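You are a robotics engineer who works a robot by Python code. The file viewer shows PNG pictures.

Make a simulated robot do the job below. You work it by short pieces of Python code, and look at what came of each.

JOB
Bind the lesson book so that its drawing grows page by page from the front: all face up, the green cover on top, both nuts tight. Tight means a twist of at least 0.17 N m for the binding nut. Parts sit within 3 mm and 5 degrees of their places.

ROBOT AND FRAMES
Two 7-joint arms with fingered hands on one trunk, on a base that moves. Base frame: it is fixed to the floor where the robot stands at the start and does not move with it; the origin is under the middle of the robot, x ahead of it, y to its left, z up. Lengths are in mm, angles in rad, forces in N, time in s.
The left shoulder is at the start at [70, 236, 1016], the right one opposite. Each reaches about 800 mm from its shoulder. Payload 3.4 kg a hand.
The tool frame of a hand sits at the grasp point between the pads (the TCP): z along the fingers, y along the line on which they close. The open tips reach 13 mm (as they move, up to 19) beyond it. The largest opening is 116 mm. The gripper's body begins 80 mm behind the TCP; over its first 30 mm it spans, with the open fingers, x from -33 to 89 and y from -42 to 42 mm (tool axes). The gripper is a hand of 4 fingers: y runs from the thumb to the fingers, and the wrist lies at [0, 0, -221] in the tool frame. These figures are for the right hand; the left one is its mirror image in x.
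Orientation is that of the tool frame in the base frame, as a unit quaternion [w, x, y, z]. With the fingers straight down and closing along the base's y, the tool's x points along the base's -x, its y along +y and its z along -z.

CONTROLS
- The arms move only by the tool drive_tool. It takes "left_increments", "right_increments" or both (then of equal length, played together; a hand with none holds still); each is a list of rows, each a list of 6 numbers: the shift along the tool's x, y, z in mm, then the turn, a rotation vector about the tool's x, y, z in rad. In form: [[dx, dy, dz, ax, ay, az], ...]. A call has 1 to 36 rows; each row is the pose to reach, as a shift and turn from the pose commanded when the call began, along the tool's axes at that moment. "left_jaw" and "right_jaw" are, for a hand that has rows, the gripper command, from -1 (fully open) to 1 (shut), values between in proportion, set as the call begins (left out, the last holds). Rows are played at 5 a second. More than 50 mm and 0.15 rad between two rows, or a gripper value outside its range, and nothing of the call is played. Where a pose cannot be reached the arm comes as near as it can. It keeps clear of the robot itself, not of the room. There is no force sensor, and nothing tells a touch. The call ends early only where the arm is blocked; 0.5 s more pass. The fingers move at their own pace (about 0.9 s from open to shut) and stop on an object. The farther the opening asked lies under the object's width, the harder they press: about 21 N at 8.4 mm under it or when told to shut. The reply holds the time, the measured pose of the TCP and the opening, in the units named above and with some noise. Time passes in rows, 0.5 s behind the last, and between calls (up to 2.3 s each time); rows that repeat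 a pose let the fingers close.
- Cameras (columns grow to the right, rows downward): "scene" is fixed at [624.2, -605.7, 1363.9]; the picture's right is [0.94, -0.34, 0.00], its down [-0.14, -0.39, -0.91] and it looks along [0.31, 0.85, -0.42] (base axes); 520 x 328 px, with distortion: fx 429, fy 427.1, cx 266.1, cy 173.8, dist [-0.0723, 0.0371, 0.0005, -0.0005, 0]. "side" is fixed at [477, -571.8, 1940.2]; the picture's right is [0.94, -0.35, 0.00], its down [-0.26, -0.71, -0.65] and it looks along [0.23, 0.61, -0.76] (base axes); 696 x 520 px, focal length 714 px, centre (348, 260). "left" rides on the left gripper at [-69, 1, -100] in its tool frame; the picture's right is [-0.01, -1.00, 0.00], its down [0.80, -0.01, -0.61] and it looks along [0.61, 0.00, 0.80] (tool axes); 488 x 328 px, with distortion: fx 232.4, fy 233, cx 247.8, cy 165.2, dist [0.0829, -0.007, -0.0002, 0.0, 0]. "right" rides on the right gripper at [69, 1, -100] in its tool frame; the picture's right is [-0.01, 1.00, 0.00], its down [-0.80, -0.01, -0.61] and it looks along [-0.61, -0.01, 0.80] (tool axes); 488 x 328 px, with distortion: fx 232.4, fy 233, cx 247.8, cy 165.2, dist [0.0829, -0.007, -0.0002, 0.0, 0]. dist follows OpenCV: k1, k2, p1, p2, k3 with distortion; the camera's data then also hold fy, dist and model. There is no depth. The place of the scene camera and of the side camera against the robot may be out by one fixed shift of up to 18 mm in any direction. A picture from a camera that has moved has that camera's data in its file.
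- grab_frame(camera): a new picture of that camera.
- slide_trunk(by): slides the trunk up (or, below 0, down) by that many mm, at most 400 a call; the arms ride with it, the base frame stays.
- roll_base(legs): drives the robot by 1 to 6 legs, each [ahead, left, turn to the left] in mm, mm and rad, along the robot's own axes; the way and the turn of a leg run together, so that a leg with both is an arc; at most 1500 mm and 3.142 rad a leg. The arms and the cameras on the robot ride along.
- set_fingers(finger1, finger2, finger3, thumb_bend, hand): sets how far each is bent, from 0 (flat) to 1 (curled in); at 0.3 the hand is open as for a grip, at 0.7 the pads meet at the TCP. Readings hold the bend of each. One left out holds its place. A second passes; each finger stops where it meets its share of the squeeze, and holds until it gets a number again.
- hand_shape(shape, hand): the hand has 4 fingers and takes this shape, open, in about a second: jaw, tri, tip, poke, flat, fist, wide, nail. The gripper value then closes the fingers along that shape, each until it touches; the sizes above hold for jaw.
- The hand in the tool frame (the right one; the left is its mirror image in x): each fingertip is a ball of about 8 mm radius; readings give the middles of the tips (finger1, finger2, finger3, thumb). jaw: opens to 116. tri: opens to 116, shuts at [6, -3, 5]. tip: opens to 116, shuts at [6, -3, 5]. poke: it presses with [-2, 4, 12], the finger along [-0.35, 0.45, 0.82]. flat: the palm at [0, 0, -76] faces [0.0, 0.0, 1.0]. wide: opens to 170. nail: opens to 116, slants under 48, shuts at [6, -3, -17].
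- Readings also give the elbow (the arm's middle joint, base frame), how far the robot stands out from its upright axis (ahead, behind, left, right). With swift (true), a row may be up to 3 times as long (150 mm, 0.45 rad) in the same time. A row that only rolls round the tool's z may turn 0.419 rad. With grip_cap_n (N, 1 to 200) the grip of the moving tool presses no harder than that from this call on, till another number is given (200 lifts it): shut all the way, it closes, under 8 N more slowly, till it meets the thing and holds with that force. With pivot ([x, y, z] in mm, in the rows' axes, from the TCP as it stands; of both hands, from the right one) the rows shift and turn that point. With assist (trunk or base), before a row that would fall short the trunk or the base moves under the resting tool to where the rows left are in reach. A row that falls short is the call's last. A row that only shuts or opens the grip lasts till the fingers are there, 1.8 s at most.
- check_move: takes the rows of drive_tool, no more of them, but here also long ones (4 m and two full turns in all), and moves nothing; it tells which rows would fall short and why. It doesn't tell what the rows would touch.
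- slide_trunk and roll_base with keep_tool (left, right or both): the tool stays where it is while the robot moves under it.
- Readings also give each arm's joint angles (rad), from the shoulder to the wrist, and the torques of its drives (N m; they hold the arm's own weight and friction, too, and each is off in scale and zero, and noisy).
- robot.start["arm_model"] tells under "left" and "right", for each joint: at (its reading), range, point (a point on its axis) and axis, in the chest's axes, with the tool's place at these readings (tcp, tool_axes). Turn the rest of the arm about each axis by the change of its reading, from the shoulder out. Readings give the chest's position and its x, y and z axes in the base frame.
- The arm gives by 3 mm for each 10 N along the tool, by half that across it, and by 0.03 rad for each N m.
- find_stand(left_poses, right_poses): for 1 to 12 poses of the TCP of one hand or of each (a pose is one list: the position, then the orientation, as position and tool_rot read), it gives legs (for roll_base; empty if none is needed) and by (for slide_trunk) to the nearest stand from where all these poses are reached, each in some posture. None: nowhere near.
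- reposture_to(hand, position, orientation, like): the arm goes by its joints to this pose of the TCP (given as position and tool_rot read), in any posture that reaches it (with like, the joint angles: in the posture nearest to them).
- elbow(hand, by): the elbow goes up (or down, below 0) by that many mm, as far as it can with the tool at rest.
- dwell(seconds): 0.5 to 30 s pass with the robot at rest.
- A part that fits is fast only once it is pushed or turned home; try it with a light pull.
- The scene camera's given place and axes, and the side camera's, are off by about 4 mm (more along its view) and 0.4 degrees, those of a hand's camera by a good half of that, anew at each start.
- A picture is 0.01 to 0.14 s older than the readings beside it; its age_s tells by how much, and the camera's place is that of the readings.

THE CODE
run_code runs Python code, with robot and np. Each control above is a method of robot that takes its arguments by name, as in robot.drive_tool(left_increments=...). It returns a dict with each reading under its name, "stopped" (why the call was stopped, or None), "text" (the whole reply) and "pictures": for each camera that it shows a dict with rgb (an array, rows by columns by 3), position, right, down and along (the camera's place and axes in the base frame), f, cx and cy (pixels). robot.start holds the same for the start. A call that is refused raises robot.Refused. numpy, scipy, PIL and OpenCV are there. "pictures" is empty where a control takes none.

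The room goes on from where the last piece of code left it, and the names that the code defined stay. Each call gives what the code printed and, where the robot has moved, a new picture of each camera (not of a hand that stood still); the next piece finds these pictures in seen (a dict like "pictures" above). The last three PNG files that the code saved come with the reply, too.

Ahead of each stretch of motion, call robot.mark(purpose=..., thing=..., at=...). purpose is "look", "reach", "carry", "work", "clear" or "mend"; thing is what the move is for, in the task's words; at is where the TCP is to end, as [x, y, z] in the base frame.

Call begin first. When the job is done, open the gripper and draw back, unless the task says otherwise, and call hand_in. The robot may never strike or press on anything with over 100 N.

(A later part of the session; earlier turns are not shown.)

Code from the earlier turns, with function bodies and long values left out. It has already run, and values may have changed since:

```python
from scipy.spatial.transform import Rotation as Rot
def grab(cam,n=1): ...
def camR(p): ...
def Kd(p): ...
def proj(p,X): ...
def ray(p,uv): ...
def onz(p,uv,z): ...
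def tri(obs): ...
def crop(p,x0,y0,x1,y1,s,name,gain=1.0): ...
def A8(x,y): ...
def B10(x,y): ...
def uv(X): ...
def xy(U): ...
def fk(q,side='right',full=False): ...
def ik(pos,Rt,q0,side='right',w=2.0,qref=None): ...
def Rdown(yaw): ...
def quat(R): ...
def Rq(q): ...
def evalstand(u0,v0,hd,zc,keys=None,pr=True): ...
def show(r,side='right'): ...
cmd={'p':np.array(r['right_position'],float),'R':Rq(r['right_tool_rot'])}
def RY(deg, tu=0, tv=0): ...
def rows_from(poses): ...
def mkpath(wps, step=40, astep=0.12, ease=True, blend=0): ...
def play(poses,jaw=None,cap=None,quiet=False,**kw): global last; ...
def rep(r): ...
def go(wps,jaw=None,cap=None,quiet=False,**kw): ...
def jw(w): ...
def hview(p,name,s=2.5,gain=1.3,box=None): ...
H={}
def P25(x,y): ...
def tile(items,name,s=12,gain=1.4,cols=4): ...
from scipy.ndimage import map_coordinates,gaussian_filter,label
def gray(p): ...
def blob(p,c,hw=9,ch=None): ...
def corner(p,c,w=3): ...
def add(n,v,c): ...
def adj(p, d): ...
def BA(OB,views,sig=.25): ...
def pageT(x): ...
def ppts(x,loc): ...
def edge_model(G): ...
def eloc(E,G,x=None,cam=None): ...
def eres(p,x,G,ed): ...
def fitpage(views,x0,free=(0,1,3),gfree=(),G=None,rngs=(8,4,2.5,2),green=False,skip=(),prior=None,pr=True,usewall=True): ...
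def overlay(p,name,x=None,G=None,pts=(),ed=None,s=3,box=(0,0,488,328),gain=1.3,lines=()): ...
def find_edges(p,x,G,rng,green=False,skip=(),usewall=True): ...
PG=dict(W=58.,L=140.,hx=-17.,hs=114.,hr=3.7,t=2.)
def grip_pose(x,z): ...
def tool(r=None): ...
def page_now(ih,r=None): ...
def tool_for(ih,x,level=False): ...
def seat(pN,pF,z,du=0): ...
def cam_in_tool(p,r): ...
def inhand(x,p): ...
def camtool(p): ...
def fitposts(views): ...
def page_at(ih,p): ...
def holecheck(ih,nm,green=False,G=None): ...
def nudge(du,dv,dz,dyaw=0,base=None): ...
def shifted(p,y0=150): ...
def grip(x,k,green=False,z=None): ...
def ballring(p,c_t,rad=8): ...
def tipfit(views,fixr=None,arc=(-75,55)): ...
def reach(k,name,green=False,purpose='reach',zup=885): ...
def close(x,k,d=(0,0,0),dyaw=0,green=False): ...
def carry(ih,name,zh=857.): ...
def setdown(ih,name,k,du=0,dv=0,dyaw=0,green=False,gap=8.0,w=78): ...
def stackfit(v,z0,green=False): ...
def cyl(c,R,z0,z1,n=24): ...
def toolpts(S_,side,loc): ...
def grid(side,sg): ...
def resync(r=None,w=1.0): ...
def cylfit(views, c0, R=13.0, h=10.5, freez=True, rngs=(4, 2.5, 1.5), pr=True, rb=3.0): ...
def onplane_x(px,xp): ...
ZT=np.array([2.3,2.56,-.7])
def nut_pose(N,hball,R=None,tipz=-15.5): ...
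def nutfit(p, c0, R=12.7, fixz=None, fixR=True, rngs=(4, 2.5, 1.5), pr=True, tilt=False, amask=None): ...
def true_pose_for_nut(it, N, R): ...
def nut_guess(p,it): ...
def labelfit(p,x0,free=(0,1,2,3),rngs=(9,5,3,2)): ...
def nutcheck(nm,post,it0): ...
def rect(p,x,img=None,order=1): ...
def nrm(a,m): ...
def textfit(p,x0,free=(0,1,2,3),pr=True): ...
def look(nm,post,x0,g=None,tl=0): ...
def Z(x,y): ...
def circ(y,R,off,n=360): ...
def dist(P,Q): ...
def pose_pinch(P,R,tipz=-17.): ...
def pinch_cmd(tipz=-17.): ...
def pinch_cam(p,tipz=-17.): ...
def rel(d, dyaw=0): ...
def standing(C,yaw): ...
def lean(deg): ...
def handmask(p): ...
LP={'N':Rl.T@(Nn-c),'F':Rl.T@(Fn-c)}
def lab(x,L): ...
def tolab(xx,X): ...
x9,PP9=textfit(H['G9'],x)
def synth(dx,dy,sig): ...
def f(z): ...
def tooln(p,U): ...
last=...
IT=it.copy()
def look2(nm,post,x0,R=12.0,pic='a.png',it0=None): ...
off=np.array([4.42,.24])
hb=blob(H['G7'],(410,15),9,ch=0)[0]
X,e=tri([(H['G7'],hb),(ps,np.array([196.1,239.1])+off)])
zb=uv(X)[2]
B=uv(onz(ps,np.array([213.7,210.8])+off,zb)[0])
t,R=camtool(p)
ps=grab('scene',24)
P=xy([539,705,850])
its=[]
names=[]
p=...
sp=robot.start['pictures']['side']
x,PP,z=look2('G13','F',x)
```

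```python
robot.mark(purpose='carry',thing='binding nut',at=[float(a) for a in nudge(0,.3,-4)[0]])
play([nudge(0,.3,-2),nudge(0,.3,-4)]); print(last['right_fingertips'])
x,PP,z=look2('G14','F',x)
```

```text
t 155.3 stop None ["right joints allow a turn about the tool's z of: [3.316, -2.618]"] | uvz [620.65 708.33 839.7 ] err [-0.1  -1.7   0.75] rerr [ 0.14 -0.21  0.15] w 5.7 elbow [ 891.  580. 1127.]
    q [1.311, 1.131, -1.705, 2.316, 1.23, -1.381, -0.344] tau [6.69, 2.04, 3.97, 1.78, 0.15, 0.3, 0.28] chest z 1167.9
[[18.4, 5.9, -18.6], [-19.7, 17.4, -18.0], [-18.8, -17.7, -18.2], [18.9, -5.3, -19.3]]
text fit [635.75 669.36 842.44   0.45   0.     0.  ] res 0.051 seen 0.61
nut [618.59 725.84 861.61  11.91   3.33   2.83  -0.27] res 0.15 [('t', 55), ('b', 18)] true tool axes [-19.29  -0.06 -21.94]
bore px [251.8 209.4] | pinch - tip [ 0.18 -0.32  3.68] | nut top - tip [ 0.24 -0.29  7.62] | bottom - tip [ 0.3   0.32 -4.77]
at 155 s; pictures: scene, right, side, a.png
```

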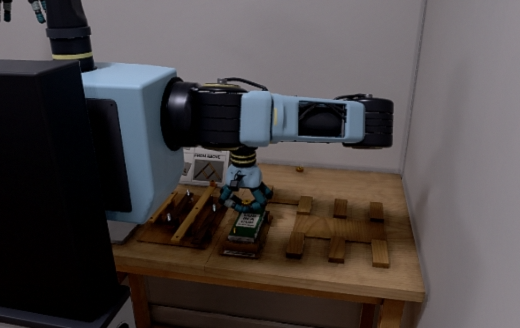

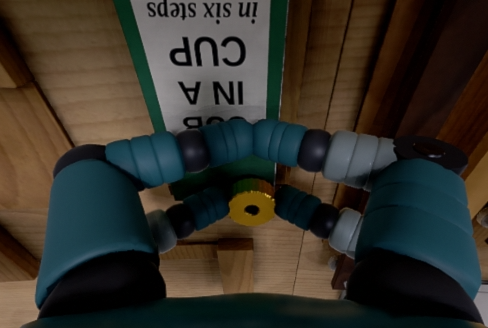

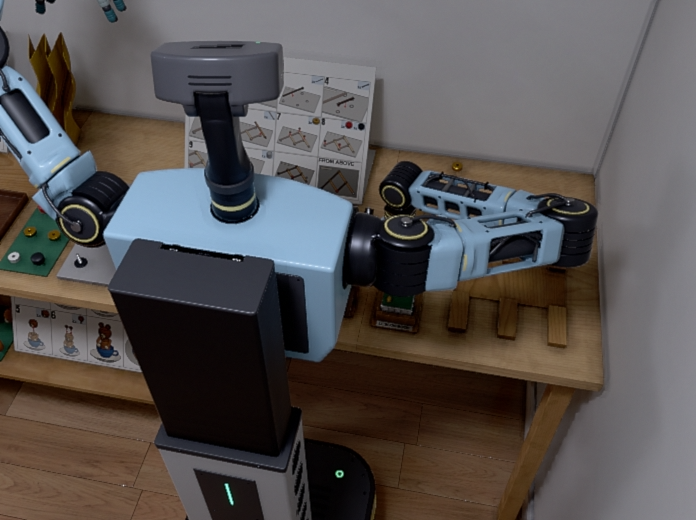

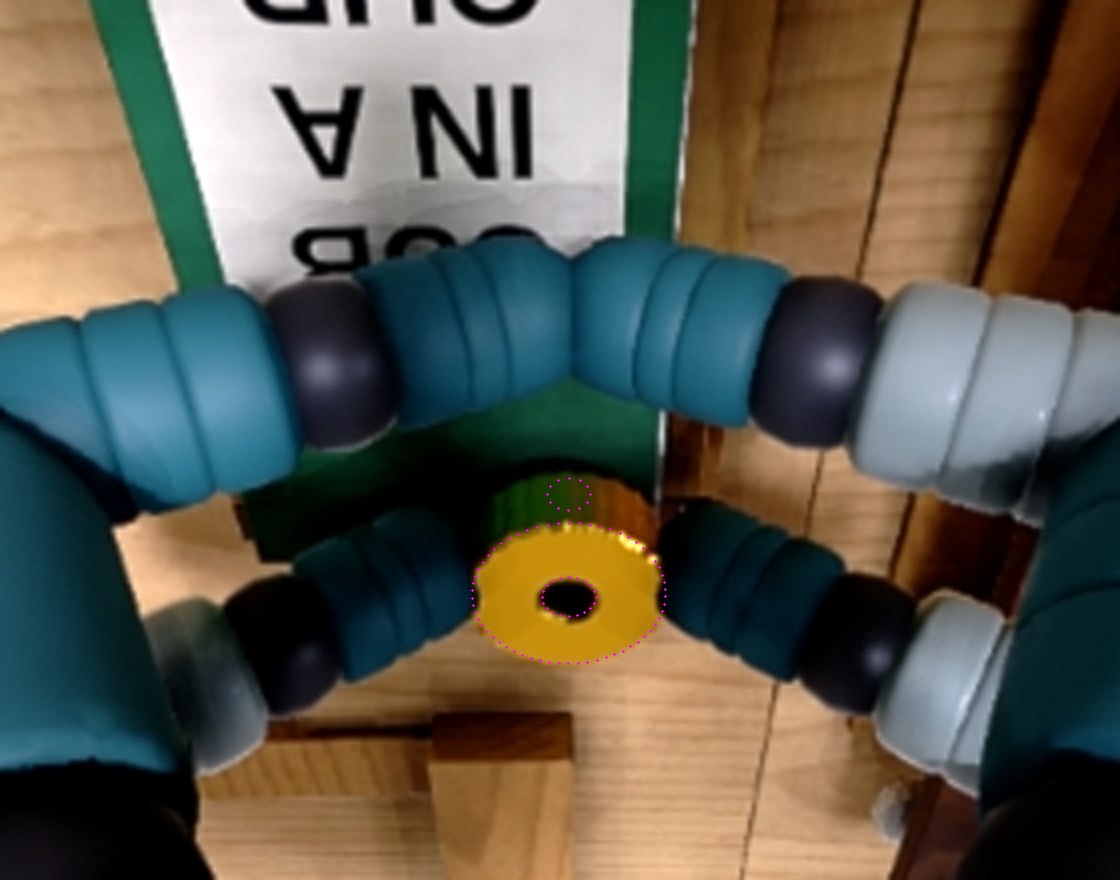

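```python
robot.mark(purpose='carry',thing='binding nut',at=[float(a) for a in nudge(0,0,-3)[0]])
play([nudge(0,0,-1.5),nudge(0,0,-3)]); print(last['right_fingertips'])
x,PP,z=look2('G15','F',x)
```

```text
t 156.3 stop None ["right joints allow a turn about the tool's z of: [3.316, -2.618]"] | uvz [620.81 707.13 836.8 ] err [ 0.06 -2.9   0.85] rerr [ 0.14 -0.21  0.15] w 5.7 elbow [ 888.  582. 1130.]
    q [1.306, 1.126, -1.709, 2.309, 1.225, -1.377, -0.344] tau [7.39, 1.88, 4.42, 1.16, -0.17, 0.4, 0.19] chest z 1167.9
[[18.4, 5.9, -18.6], [-19.7, 17.4, -18.0], [-18.8, -17.7, -18.2], [18.9, -5.3, -19.3]]
text fit [635.25 668.99 842.71   0.36   0.     0.  ] res 0.056 seen 0.60
nut [617.65 725.31 859.12  11.72   3.27   4.6    0.48] res 0.23 [('t', 57), ('b', 17)] true tool axes [-18.91  -0.18 -21.94]
bore px [251.77 209.18] | pinch - tip [-0.47 -0.15  0.92] | nut top - tip [-0.3  -0.49  4.86] | bottom - tip [-0.41  0.5  -7.5 ]
at 156 s; pictures: scene, side, a.png
```

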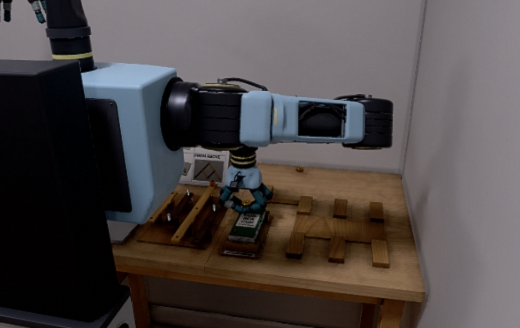

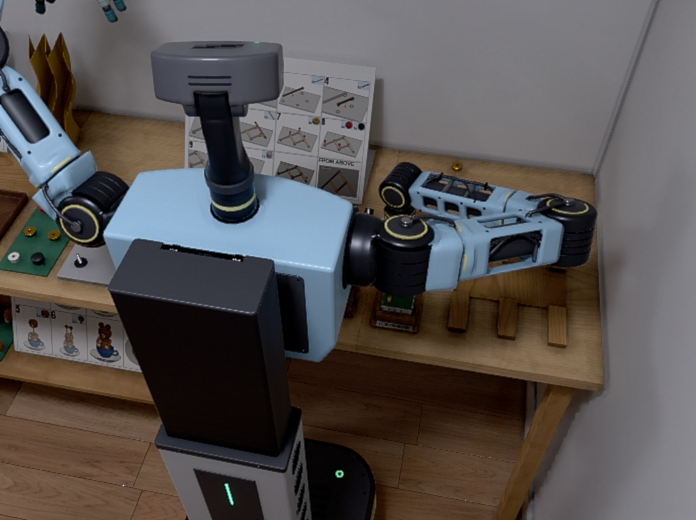

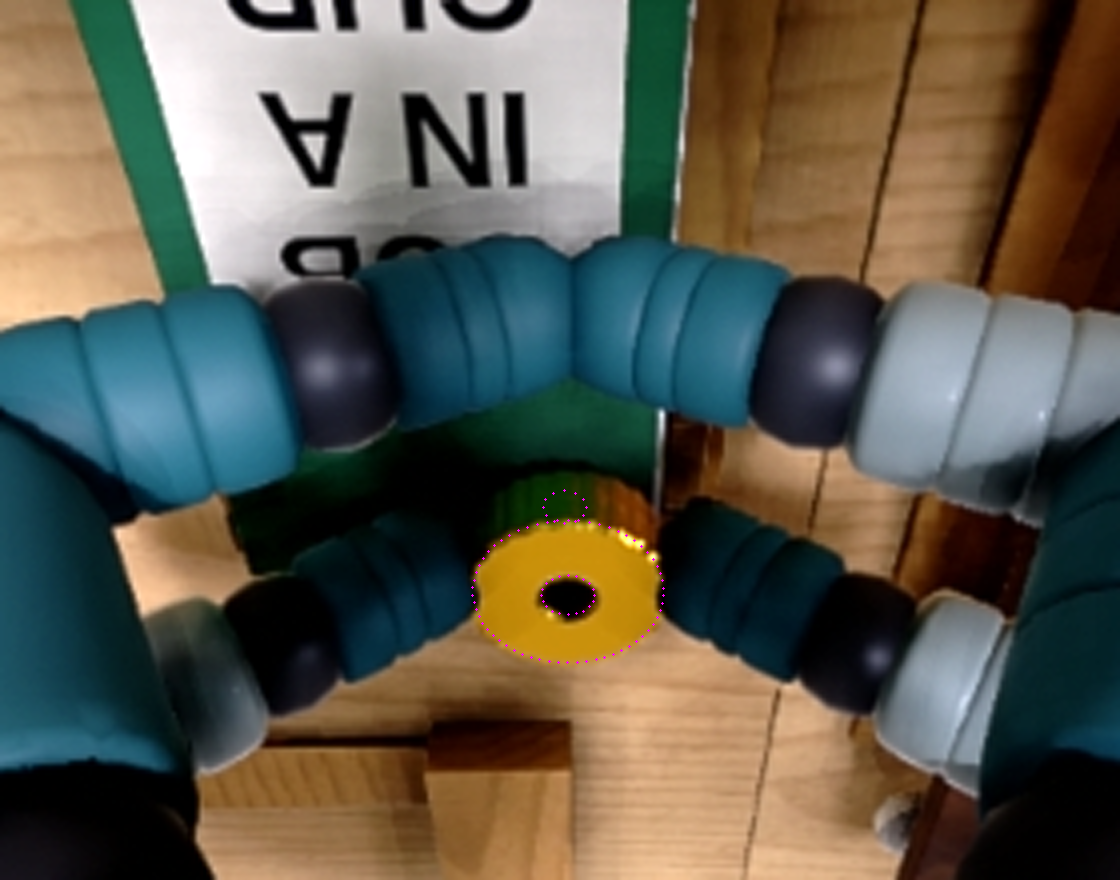

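```python
robot.mark(purpose='carry',thing='binding nut',at=[float(a) for a in nudge(0,0,-2.5)[0]])
play([nudge(.2,.1,-2.5)]); print(last['right_fingertips'])
x,PP,z=look2('G16','F',x)
```

```text
t 156.7 stop None ["right joints allow a turn about the tool's z of: [3.316, -2.618]"] | uvz [620.95 707.1  836.3 ] err [-0.01 -3.03  2.85] rerr [ 0.25 -0.27  0.15] w 5.6 elbow [ 893.  582. 1128.]
    q [1.304, 1.127, -1.709, 2.309, 1.22, -1.374, -0.346] tau [6.7, 3.56, 3.38, 1.0, -0.09, 0.13, 0.23] chest z 1168.5
[[18.4, 5.9, -18.6], [-17.9, 17.5, -18.1], [-19.0, -16.9, -18.0], [18.9, -5.3, -19.3]]
text fit [635.45 669.54 842.84   0.55   0.     0.  ] res 0.056 seen 0.59
nut [617.66 726.24 858.79  11.86   3.24   3.9   -0.08] res 0.17 [('t', 57), ('b', 16)] true tool axes [-19.39  -0.02 -21.94]
bore px [252.02 209.56] | pinch - tip [-0.3  -0.18  0.45] | nut top - tip [-0.3  -0.05  4.39] | bottom - tip [-0.28  0.79 -7.98]
at 157 s; pictures: scene, side, a.png
```

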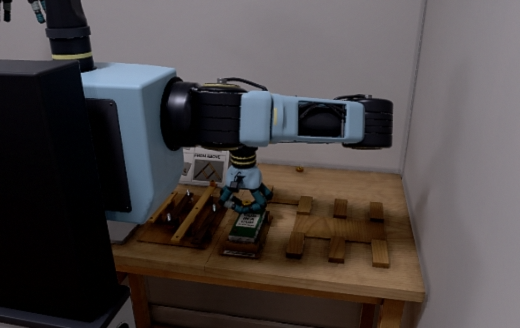

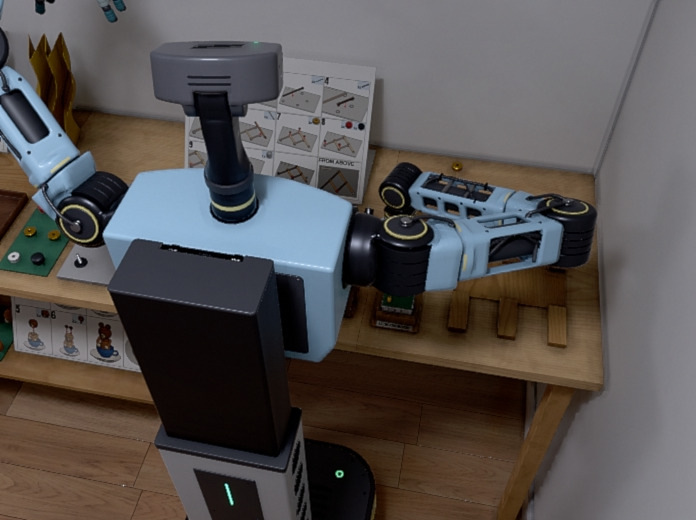

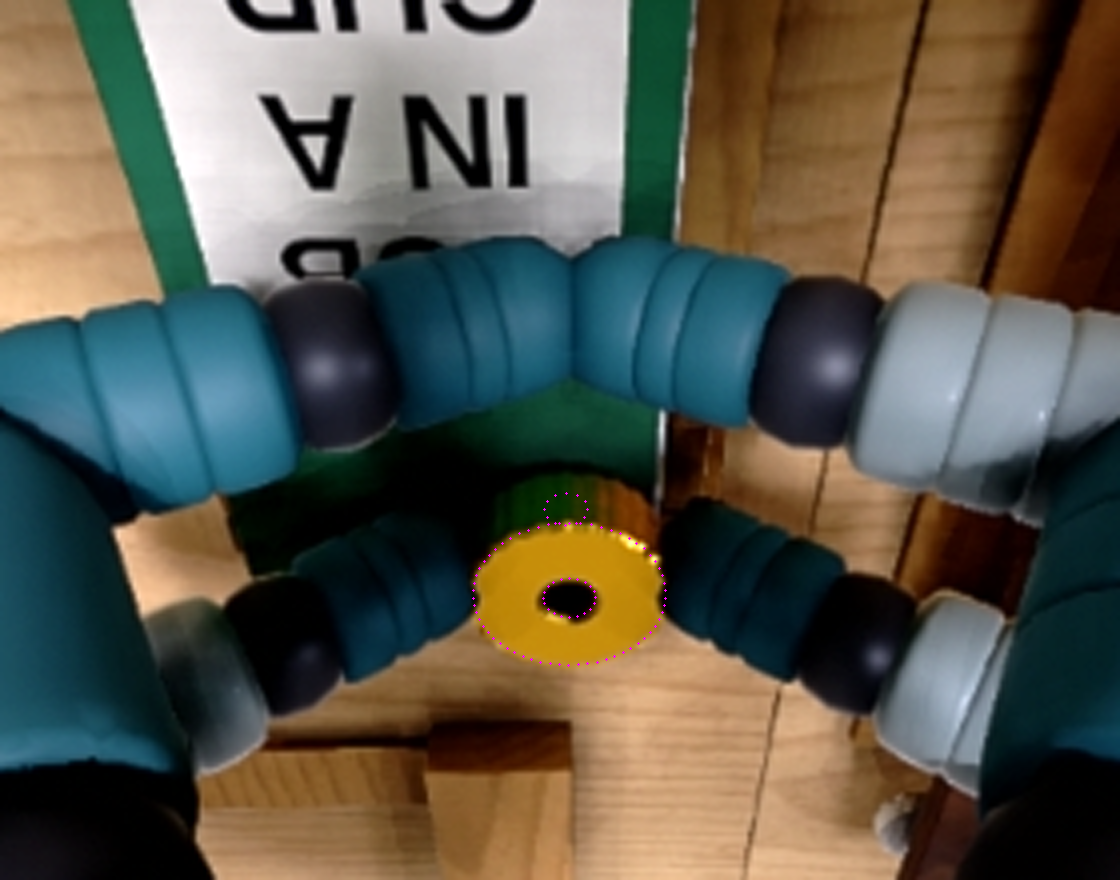

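```python
PIV=np.array([-19.3,-.1,0.])
def angs(tot,step=.3):
    n=max(int(np.ceil(abs(tot)/step+1)),2);w=np.ones(n);w[0]=.5;w[-1]=.5
    return np.cumsum(w)/w.sum()*tot
def roll(A,jaw=None,cap=None,piv=None):
    global last
    piv=PIV if piv is None else piv
    a=dict(right_increments=[[0,0,0,0,0,float(t)] for t in A],pivot=[float(v) for v in piv])
    if jaw is not None:a['right_jaw']=float(jaw)
    if cap is not None:a['grip_cap_n']=cap
    last=robot.drive_tool(**a)
    c=cmd['p']+cmd['R']@piv;cmd['R']=cmd['R']@Rot.from_euler('z',A[-1]).as_matrix();cmd['p']=c-cmd['R']@piv
    rep(last);print(last['right_fingertips']);return last
def endp(a): return [float(v) for v in cmd['p']+cmd['R']@PIV-cmd['R']@Rot.from_euler('z',a).as_matrix()@PIV]
robot.mark(purpose='work',thing='binding nut',at=endp(3.1))
roll(angs(3.1,.25))
x,PP,z=look2('G17','F',x)
```

```text
Traceback (most recent call last):
  File "code107", line 16, in <module>
    roll(angs(3.1,.25))
    ~~~~^^^^^^^^^^^^^^^
  File "code107", line 11, in roll
    last=robot.drive_tool(**a)
Refused: row 2 steps farther than a row can; nothing moved
at 157 s; pictures: scene, side
```

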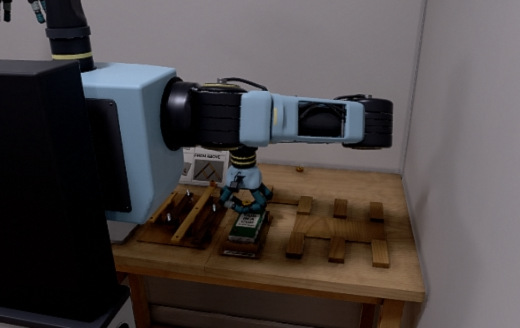

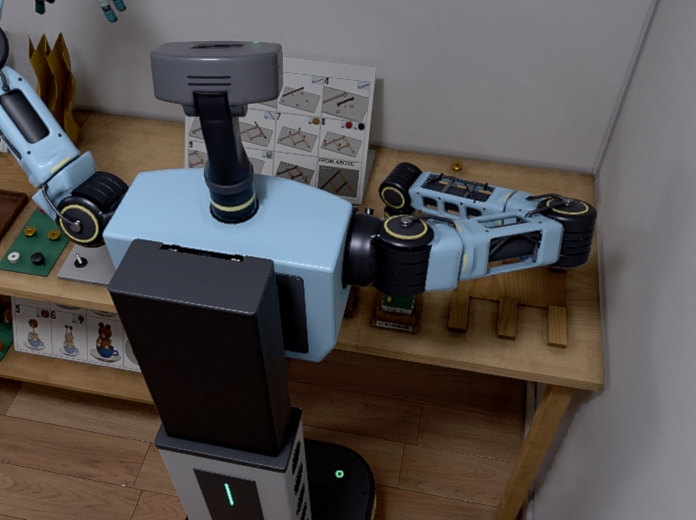

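```python
A=angs(3.1,.148); print(len(A),np.diff(A).max())
print(robot.check_move(right_increments=[[0,0,0,0,0,float(t)] for t in A],pivot=[float(v) for v in PIV])['text'][:400])
robot.mark(purpose='work',thing='binding nut',at=endp(3.1))
roll(A)
x,PP,z=look2('G17','F',x)
```

```text
22 0.14761904761904798
every row is in reach
right fingertips at the last pose, as now bent (base frame): [[937.0, 319.0, 853.0], [928.0, 280.0, 851.0], [898.0, 297.0, 851.0], [927.0, 325.0, 853.0]]
t 161.6 stop None ["right joints allow a turn about the tool's z of: [0.349, -5.585]"] | uvz [619.75 748.09 834.9 ] err [-0.61 -0.62  1.45] rerr [0.   0.   0.19] w 5.7 elbow [ 878.  589. 1104.]
    q [1.127, 1.051, -1.485, 2.155, 1.218, -1.443, 2.648] tau [6.86, 2.19, 4.1, 1.67, 0.21, 0.27, 0.25] chest z 1171.8
[[18.4, 5.9, -18.6], [-19.5, 17.0, -19.2], [-19.0, -17.8, -18.1], [18.9, -5.3, -19.3]]
text fit [638.34 675.55 843.15   0.55   0.     0.  ] res 0.056 seen 0.79
nut [620.8  728.94 856.83  12.66   3.6   -0.49  -0.58] res 0.19 [('t', 43), ('b', 20)] true tool axes [-20.99  -0.48 -21.94]
bore px [250.74 211.91] | pinch - tip [ 0.37 -1.59 -1.81] | nut top - tip [-0.04 -3.35  2.13] | bottom - tip [  0.09  -3.46 -10.27]
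at 162 s; pictures: scene, right, side, a.png
```

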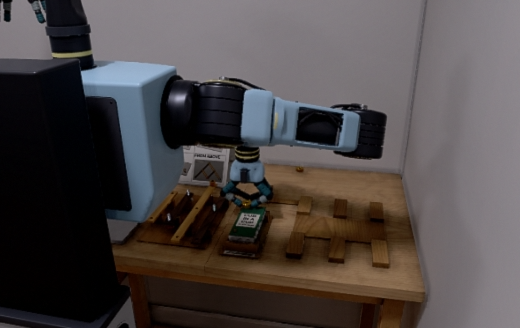

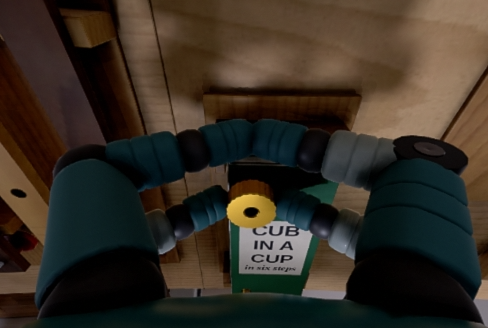

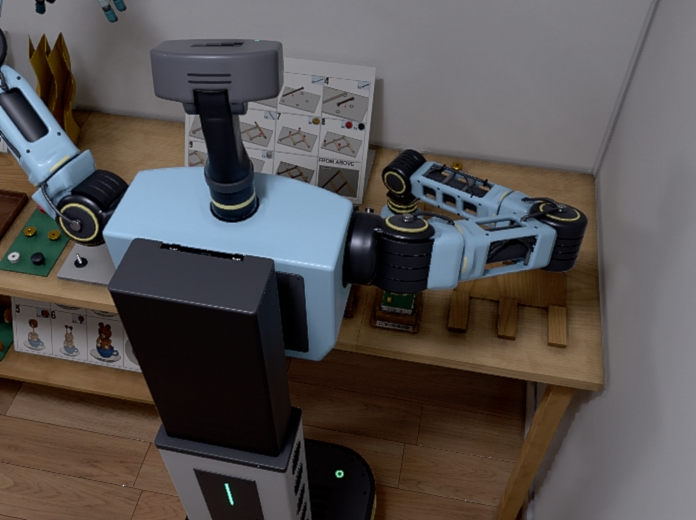

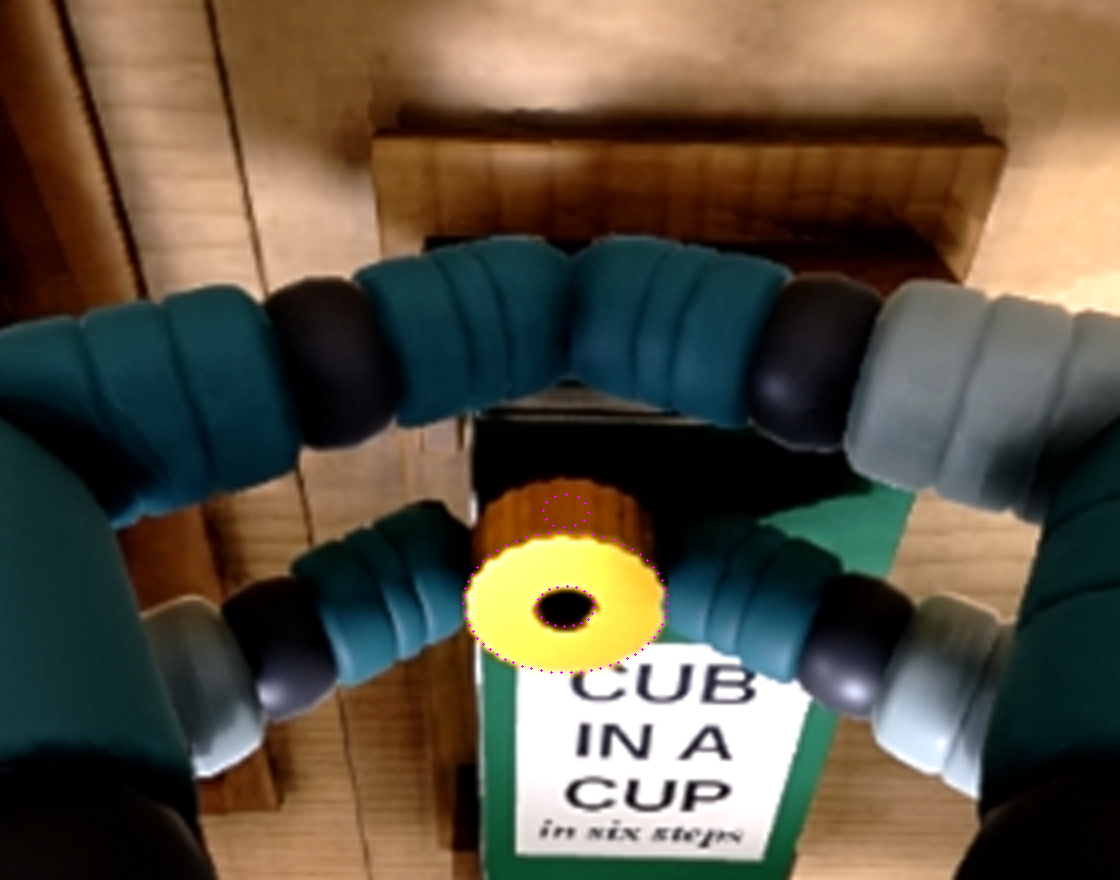

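```python
print(PG)
p=H['G17']; ps=grab('scene',24);H['G17s']=ps
def edge_row(p,xx,y0,xs=(-20,-10,0,10),ch=1,rng=4):
    out=[]
    for xl in xs:
        ys=np.arange(y0-rng,y0+rng,.05);q=proj(p,np.array([xy(lab(xx,np.array([xl,y,0]))) for y in ys]))
        g=map_coordinates(p['rgbf'][...,0],[q[:,1],q[:,0]],order=3);d=abs(np.gradient(gaussian_filter(g,4)));out.append((xl,round(ys[d.argmax()],2),round(d.max(),2)))
    return out
print('G17',edge_row(p,x,70,xs=(-22,-17,-12,-8)))
for k in ['G9','cov_set','G13']:
    xx,_=textfit(H[k],x9,pr=False);print(k,edge_row(H[k],xx,70,xs=(-8,0,10,18,22)))
def top_on_axis(p,xx,post,c):
    # height of the nut's top over the cover, given that it stands on the post's axis
    c_,Rl=pageT(xx);o=Rl.T@(p['position']-c_);d=Rl.T@(xy(c[:3])-p['position']);L=LP[post]
    k=((L[:2]-o[:2])@d[:2])/(d[:2]@d[:2]);Q=o+k*d;return Q[2],Q[:2]-L[:2]
print(top_on_axis(p,x,'F',z))
tile([(H['G12s'],(245,202),16),(ps,(245,202),16)],'a.png',s=20,gain=1.8)
```

```text
{'W': 58.0, 'L': 140.0, 'hx': -17.0, 'hs': 114.0, 'hr': 3.7, 't': 2.45}
G17 [(-22, np.float64(72.0), np.float64(1.94)), (-17, np.float64(72.1), np.float64(1.85)), (-12, np.float64(71.95), np.float64(1.48)), (-8, np.float64(73.7), np.float64(1.73))]
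G9 [(-8, np.float64(70.05), np.float64(3.32)), (0, np.float64(69.9), np.float64(3.12)), (10, np.float64(69.95), np.float64(2.46)), (18, np.float64(69.95), np.float64(2.0)), (22, np.float64(69.9), np.float64(1.79))]
cov_set [(-8, np.float64(69.75), np.float64(3.11)), (0, np.float64(69.7), np.float64(2.86)), (10, np.float64(69.65), np.float64(2.52)), (18, np.float64(69.6), np.float64(2.16)), (22, np.float64(69.55), np.float64(1.96))]
G13 [(-8, np.float64(68.65), np.float64(1.76)), (0, np.float64(72.6), np.float64(0.01)), (10, np.float64(70.9), np.float64(0.03)), (18, np.float64(68.25), np.float64(0.49)), (22, np.float64(69.65), np.float64(3.07))]
(np.float64(16.643131532301723), array([-0.23, -0.01]))
tile origin 229 186 scale 20.0
tile origin 229 186 scale 20.0
at 162 s; pictures: a.png
```

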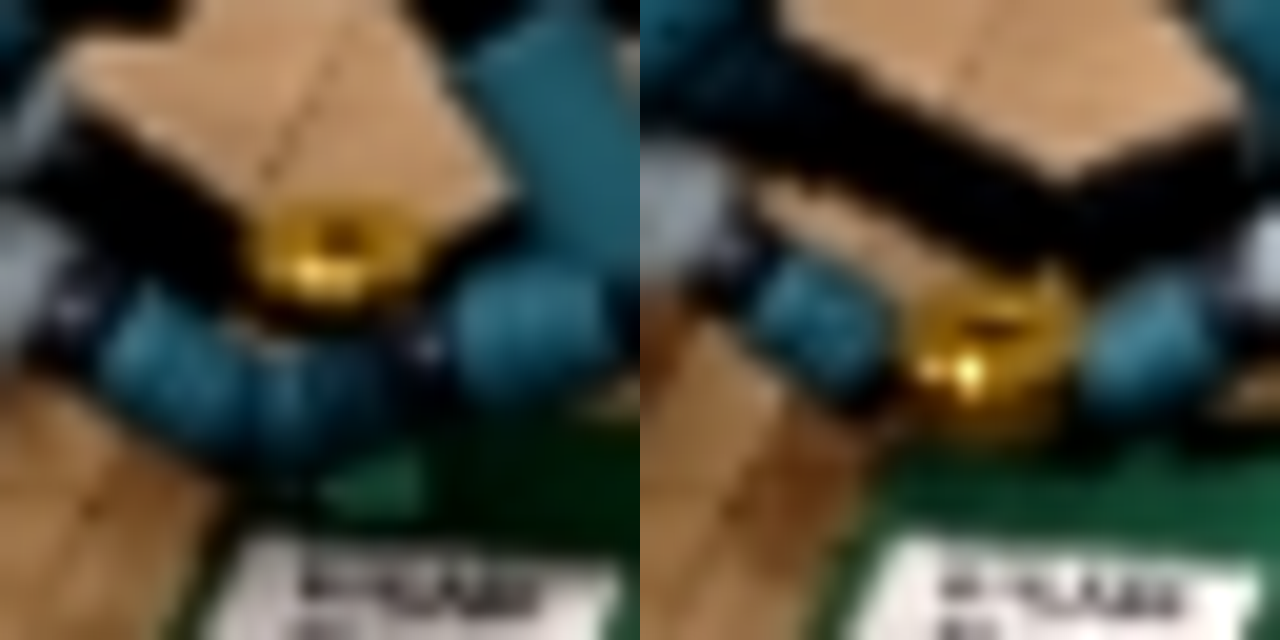

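```python
H['G17']=grab('right',24)
tile([(H[k],(252,204),30) for k in ['G11','G14','G16']],'a.png',s=9,gain=2.0)
tile([(H['G17'],(252,204),30),(H['G17'],(251,212),10)],'b.png',s=12,gain=1.3)
def knurl(p,z):
    a=np.linspace(0,2*np.pi,360,endpoint=False);t,R=camtool(p);c=xy(z[:3]);im=p['rgbf'];yel=im[...,1]-im[...,2]-.25*im[...,0];rr=np.arange(10.5,14,.05);out=[]
    for ai in a:
        q=proj(p,c+np.outer(rr,R@[np.cos(ai),np.sin(ai),0]));g=map_coordinates(yel,[q[:,1],q[:,0]],order=3);out.append(rr[np.gradient(gaussian_filter(g,3)).argmin()])
    out=np.array(out);m=(abs(a-np.pi)<1.1);o=out-gaussian_filter(out,10,mode='wrap')
    return {n:(round(abs((o[m]*np.exp(-1j*n*a[m])).mean())*2,3),round(np.degrees(np.angle((o[m]*np.exp(-1j*n*(a[m]-np.pi))).mean())))) for n in (18,20,22,24,26,28,30)}
for k in ['G12','G14','G15','G16','G17']:
    p=H[k];g0=nut_guess(p,IT);zz,_,_=nutfit(p,g0,R=12,fixz=g0[2],fixR=False,tilt=False,rngs=(5,4,2.5,1.5),pr=False);print(k,knurl(p,zz))
```

```text
tile origin 222 174 scale 9.0
tile origin 222 174 scale 9.0
tile origin 222 174 scale 9.0
tile origin 222 174 scale 12.0
tile origin 241 202 scale 36.0
G12 {18: (np.float64(0.06), 63), 20: (np.float64(0.039), 127), 22: (np.float64(0.059), -51), 24: (np.float64(0.084), -2), 26: (np.float64(0.059), 90), 28: (np.float64(0.009), 107), 30: (np.float64(0.05), -51)}
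G14 {18: (np.float64(0.084), 28), 20: (np.float64(0.049), -158), 22: (np.float64(0.052), -153), 24: (np.float64(0.104), 10), 26: (np.float64(0.067), 21), 28: (np.float64(0.013), 11), 30: (np.float64(0.04), -45)}
G15 {18: (np.float64(0.074), 17), 20: (np.float64(0.067), 174), 22: (np.float64(0.031), -24), 24: (np.float64(0.126), 5), 26: (np.float64(0.059), 123), 28: (np.float64(0.067), 121), 30: (np.float64(0.042), 1)}
G16 {18: (np.float64(0.128), 3), 20: (np.float64(0.041), -95), 22: (np.float64(0.05), 134), 24: (np.float64(0.11), 25), 26: (np.float64(0.052), -23), 28: (np.float64(0.003), 19), 30: (np.float64(0.048), 32)}
G17 {18: (np.float64(0.121), -165), 20: (np.float64(0.05), 88), 22: (np.float64(0.126), -84), 24: (np.float64(0.079), -85), 26: (np.float64(0.063), 57), 28: (np.float64(0.083), -24), 30: (np.float64(0.171), -20)}
at 162 s; pictures: a.png, b.png
```

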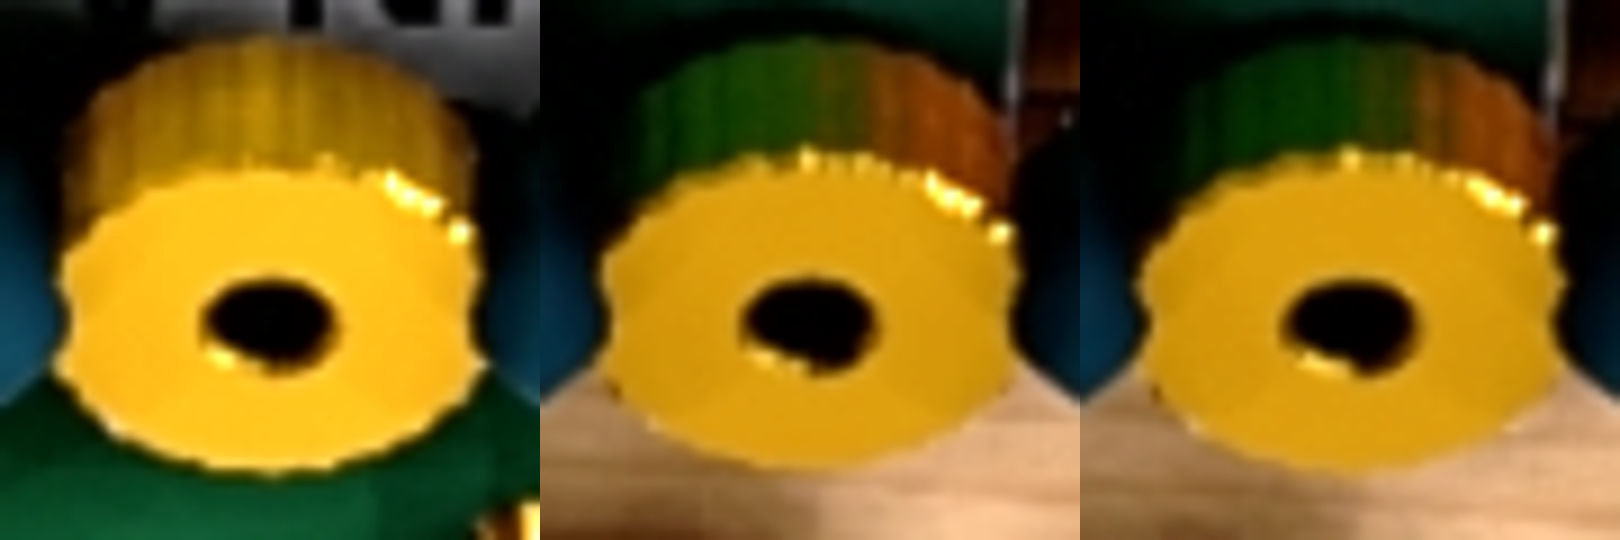

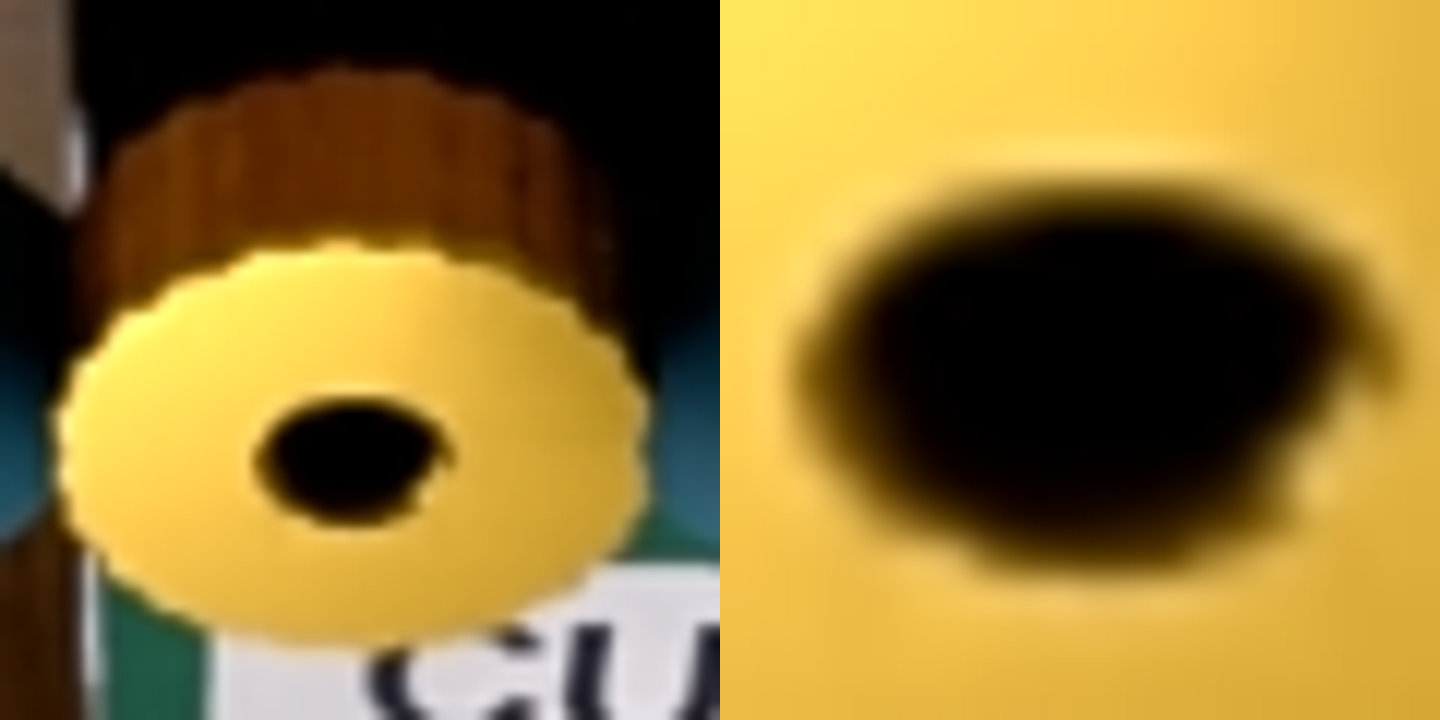

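```python
PIV=np.array([-20.,.5,0.])
def roll(A,D=None,jaw=None,cap=None,swift=False,quiet=False):
    # A: angles about the nut's axis; D: shifts (u,v,z) of that axis point, one per row
    global last
    D=np.zeros((len(A),3)) if D is None else np.array(D,float)
    rows=[[float(v) for v in cmd['R'].T@xy(d)]+[0,0,float(t)] for t,d in zip(A,D)]
    a=dict(right_increments=rows,pivot=[float(v) for v in PIV])
    if jaw is not None:a['right_jaw']=float(jaw)
    if cap is not None:a['grip_cap_n']=cap
    if swift:a['swift']=True
    last=robot.drive_tool(**a)
    c=cmd['p']+cmd['R']@PIV+xy(D[-1]);cmd['R']=cmd['R']@Rot.from_euler('z',A[-1]).as_matrix();cmd['p']=c-cmd['R']@PIV
    if not quiet:rep(last);print(last['right_fingertips'])
    return last
def ramp(n,d,k=3,i0=0): return np.outer(np.clip((np.arange(n)+1-i0)/k,0,1),d)
def look3(nm,post,x0,pic='a.png',h0=15.):
    p=grab('right',8);H[nm]=p;x,PP=textfit(p,x0)
    g0=PP[post]+[0,0,h0-11.55]
    b=blob(p,proj(p,xy(g0))[0],10,ch=1)[0];b=blob(p,b,9,ch=1)[0];g1=uv(onz(p,b,g0[2])[0])
    z,it,M=nutfit(p,g1,R=12.2,fixz=g0[2],fixR=False,tilt=True,rngs=(5,4,2.5,1.5),pr=False)
    h,lat=top_on_axis(p,x,post,z);hb,_=top_on_axis(p,x,post,g1)
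    T=PP[post]+[0,0,h-11.55]
    print('bore px',b,'top over cover %.2f (bore %.2f)'%(h,hb),'lat',lat,'R,tilt',z[3],z[5:],'| nut top in tool',tooln(p,T),'| pinch - nut top',nut_guess(p,[-19.25,0,-18])-T)
    overlay(p,pic,pts=list(M[0])+list(M[1]),s=4,box=(110,60,390,280),gain=1.8)
    return x,PP,T
A=np.r_[0,-angs(3.1,.36)]
robot.mark(purpose='work',thing='binding nut',at=endp(-3.1))
roll(A,ramp(len(A),[-.37,1.5,5.0],2,1),jaw=jw(36),swift=True)
x,PP,T=look3('G18','F',x9)
for k in ['G15','G16']:
    p=H[k];xx,_=textfit(p,x9,pr=False);g0=nut_guess(p,IT);zz,_,_=nutfit(p,g0,R=12,fixz=g0[2],fixR=False,tilt=True,rngs=(5,4,2.5,1.5),pr=False);print(k,top_on_axis(p,xx,'F',zz),top_on_axis(p,xx,'F',uv(onz(p,blob(p,(252,209.4),9,ch=1)[0],g0[2])[0])))
```

```text
t 165.2 stop None ["right joints allow a turn about the tool's z of: [3.316, -2.618]"] | uvz [622.88 709.48 838.5 ] err [ 1.07 -0.77  0.05] rerr [ 0.16  0.04 -0.  ] w 34.9 elbow [ 894.  579. 1131.]
    q [1.344, 1.14, -1.737, 2.314, 1.241, -1.363, -0.351] tau [7.57, 2.7, 3.91, 1.69, 0.3, 0.33, 0.2] chest z 1168.3
[[19.3, 25.6, -17.1], [-19.2, 24.8, -17.3], [-18.8, -25.2, -17.6], [18.6, -25.3, -17.1]]
text fit [636.73 668.49 842.23   0.48   0.     0.  ] res 0.055 seen 0.72
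bore px [257.34 203.27] top over cover 15.47 (bore 15.83) lat [-0.5  -0.02] R,tilt 12.176722343854417 [ 3.04 -0.16] | nut top in tool [-18.56   2.03 -18.62] | pinch - nut top [ 2.03  0.69 -0.62]
G15 (np.float64(15.990794028183501), array([-0.22, -0.  ])) (np.float64(16.51625888644486), array([-0.42, -0.  ]))
G16 (np.float64(15.919967159539482), array([-0.26, -0.  ])) (np.float64(16.27252917040714), array([-0.38, -0.  ]))
at 165 s; pictures: scene, right, side, a.png
```

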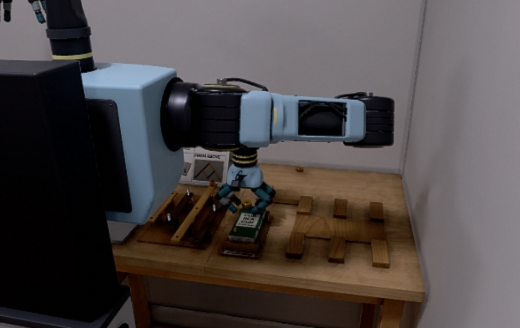

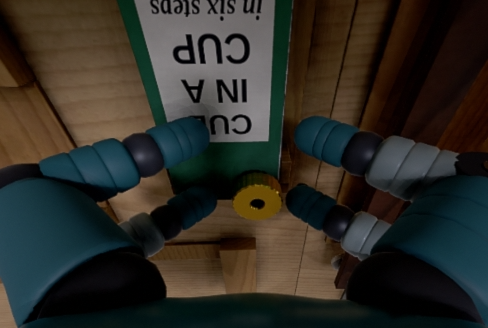

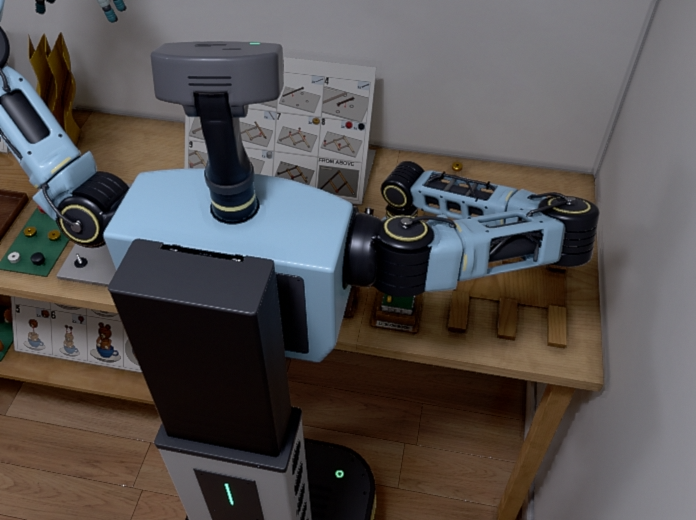

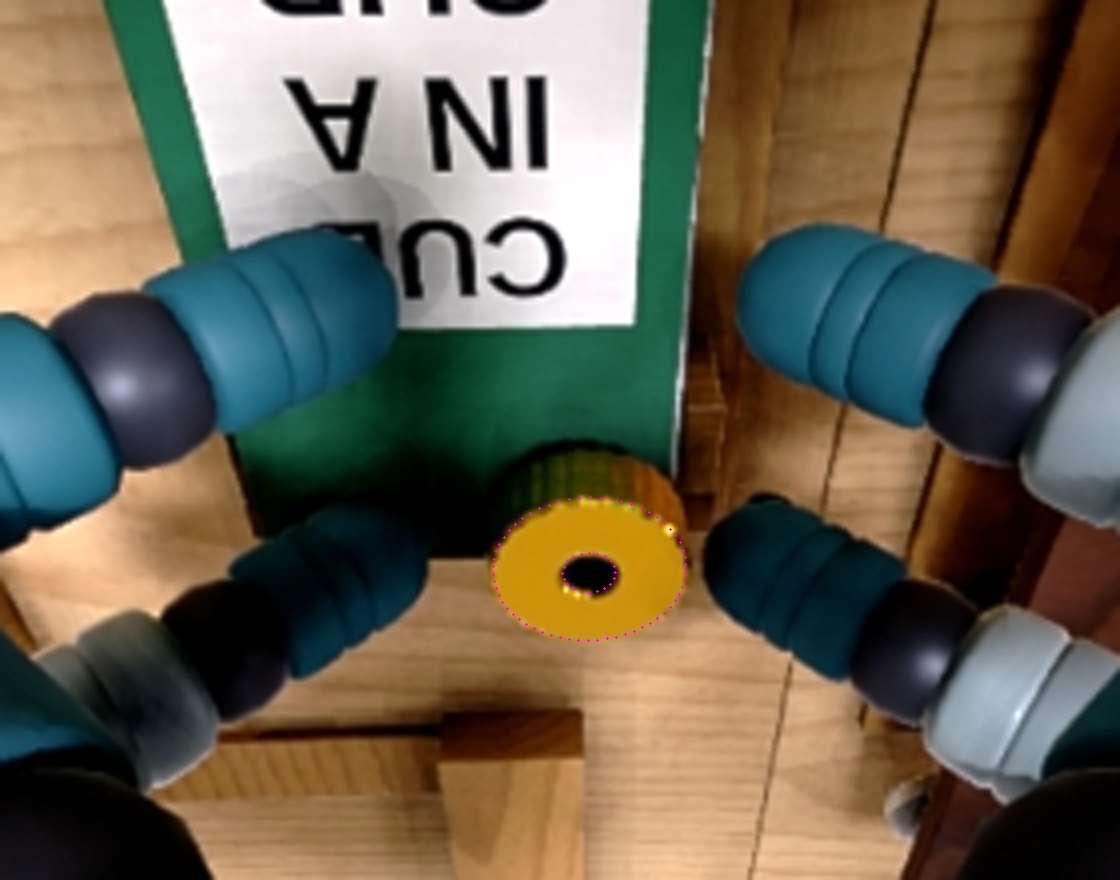

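```python
A=-angs(2.5,.36)
robot.mark(purpose='work',thing='binding nut',at=endp(-2.5))
roll(A,ramp(len(A),[-1.4,-.5,0],2)+ramp(len(A),[0,0,-3.8],3,len(A)-3),swift=True)
x,PP,T=look3('G19','F',x9+[2.5,5,0,0,0,0])
```

```text
t 167.5 stop None ["right joints allow a turn about the tool's z of: [5.934, 0.0]"] | uvz [632.42 745.16 835.6 ] err [ 0.94 -0.91  0.95] rerr [-0.16  0.01 -0.04] w 34.9 elbow [ 884.  591. 1145.]
    q [1.44, 1.086, -1.824, 2.169, 1.306, -1.304, -2.937] tau [7.57, 2.3, 4.18, 2.3, 0.12, 0.34, 0.13] chest z 1172.6
[[19.3, 25.6, -17.1], [-19.2, 24.8, -17.3], [-18.8, -25.2, -17.6], [18.6, -25.3, -17.1]]
text fit [639.52 672.07 844.09   0.49   0.     0.  ] res 0.092 seen 0.51
bore px [253.03 212.06] top over cover 17.21 (bore 17.25) lat [ 0.09 -0.07] R,tilt 12.794241947720716 [-1.51  0.67] | nut top in tool [-19.01   0.44 -24.2 ] | pinch - nut top [-0.49  0.06 -6.2 ]
at 168 s; pictures: scene, right, side, a.png
```

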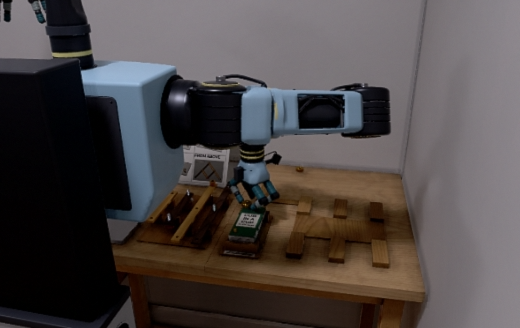

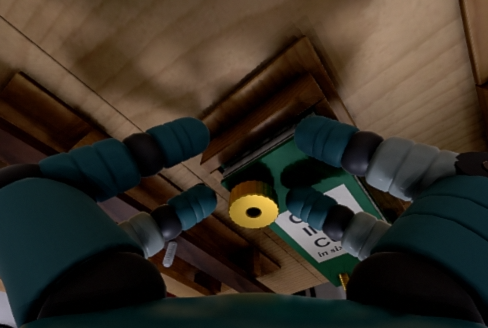

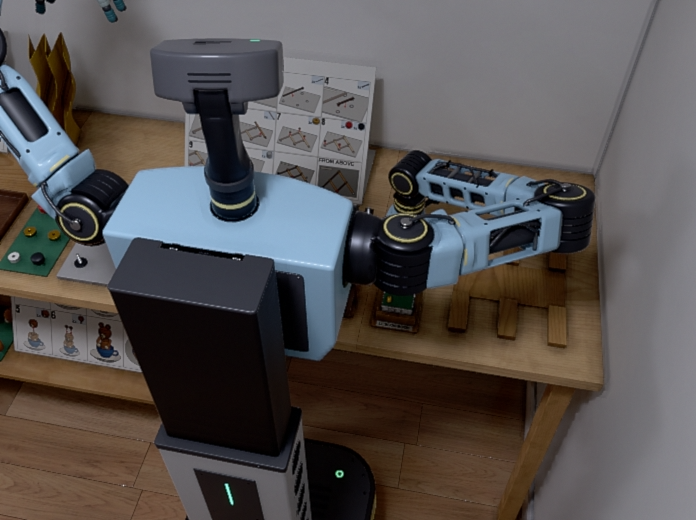

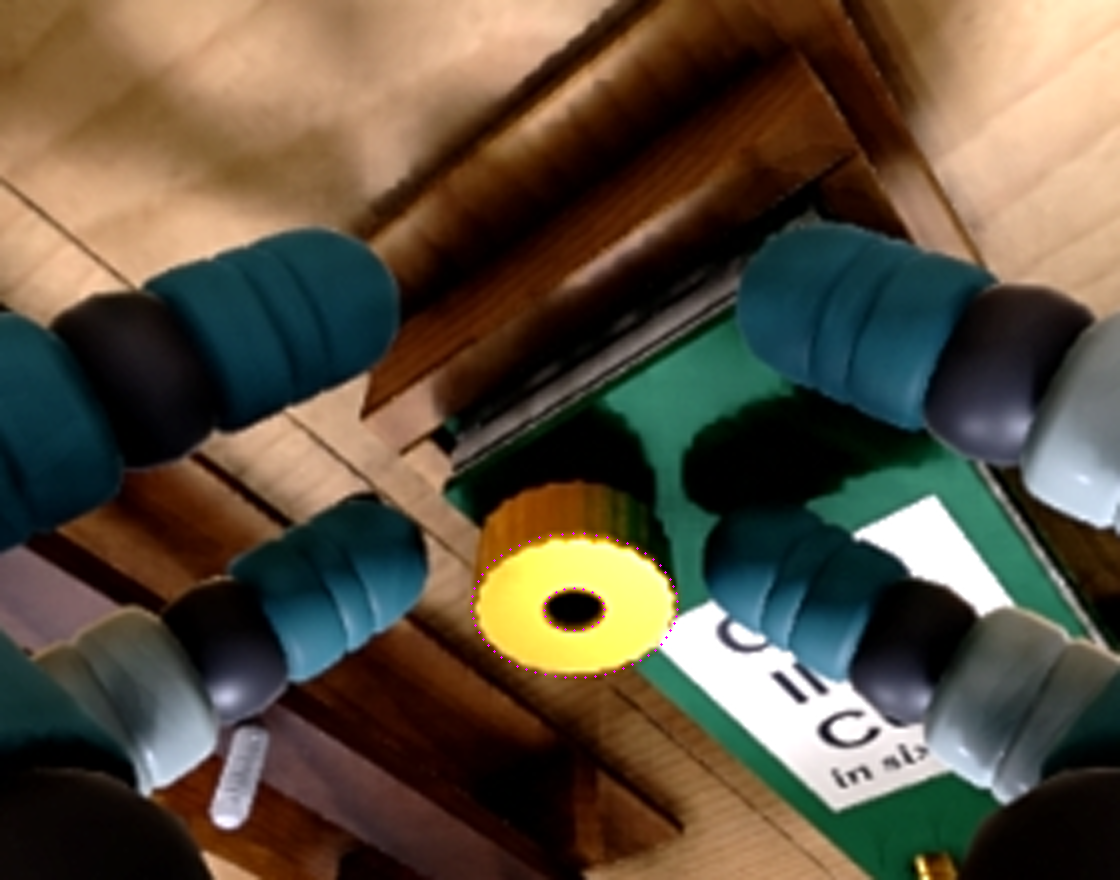

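```python
def stroke(tot,cap=12,step=.22,dz=None,pre=4,d=(0,0)):
    A=np.r_[np.zeros(pre),angs(tot,step)];dz=-tot/(2*np.pi) if dz is None else dz
    D=np.outer(A/tot,[d[0],d[1],dz])
    robot.mark(purpose='work',thing='binding nut',at=endp(tot))
    return roll(A,D,jaw=1,cap=cap,swift=step>.15)
stroke(5.7)
x,PP,T=look3('G20','F',np.array([638.34,675.55,843.15,.55,0,0]))
```

```text
t 179.2 stop None ["right joints allow a turn about the tool's z of: [0.175, -5.76]"] | uvz [622.15 749.71 834.8 ] err [ 1.57 -0.04  1.06] rerr [-0.06 -0.1  -0.14] w 4.6 elbow [ 880.  588. 1099.]
    q [1.087, 1.052, -1.436, 2.15, 1.213, -1.461, 2.738] tau [6.18, 2.47, 3.13, 2.38, 0.99, -0.14, 0.25] chest z 1171.2
[[18.7, 5.9, -18.1], [-19.0, 18.4, -18.2], [-20.0, -15.4, -17.3], [19.4, -4.9, -19.2]]
text fit [638.65 671.75 843.22   0.81   0.     0.  ] res 0.057 seen 0.79
bore px [252.88 216.57] top over cover 15.57 (bore 16.23) lat [ 0.55 -0.03] R,tilt 12.06425875580867 [-2.13  0.24] | nut top in tool [-21.98   0.12 -23.83] | pinch - nut top [ 0.04  2.73 -5.83]
at 179 s; pictures: scene, right, side, a.png
```

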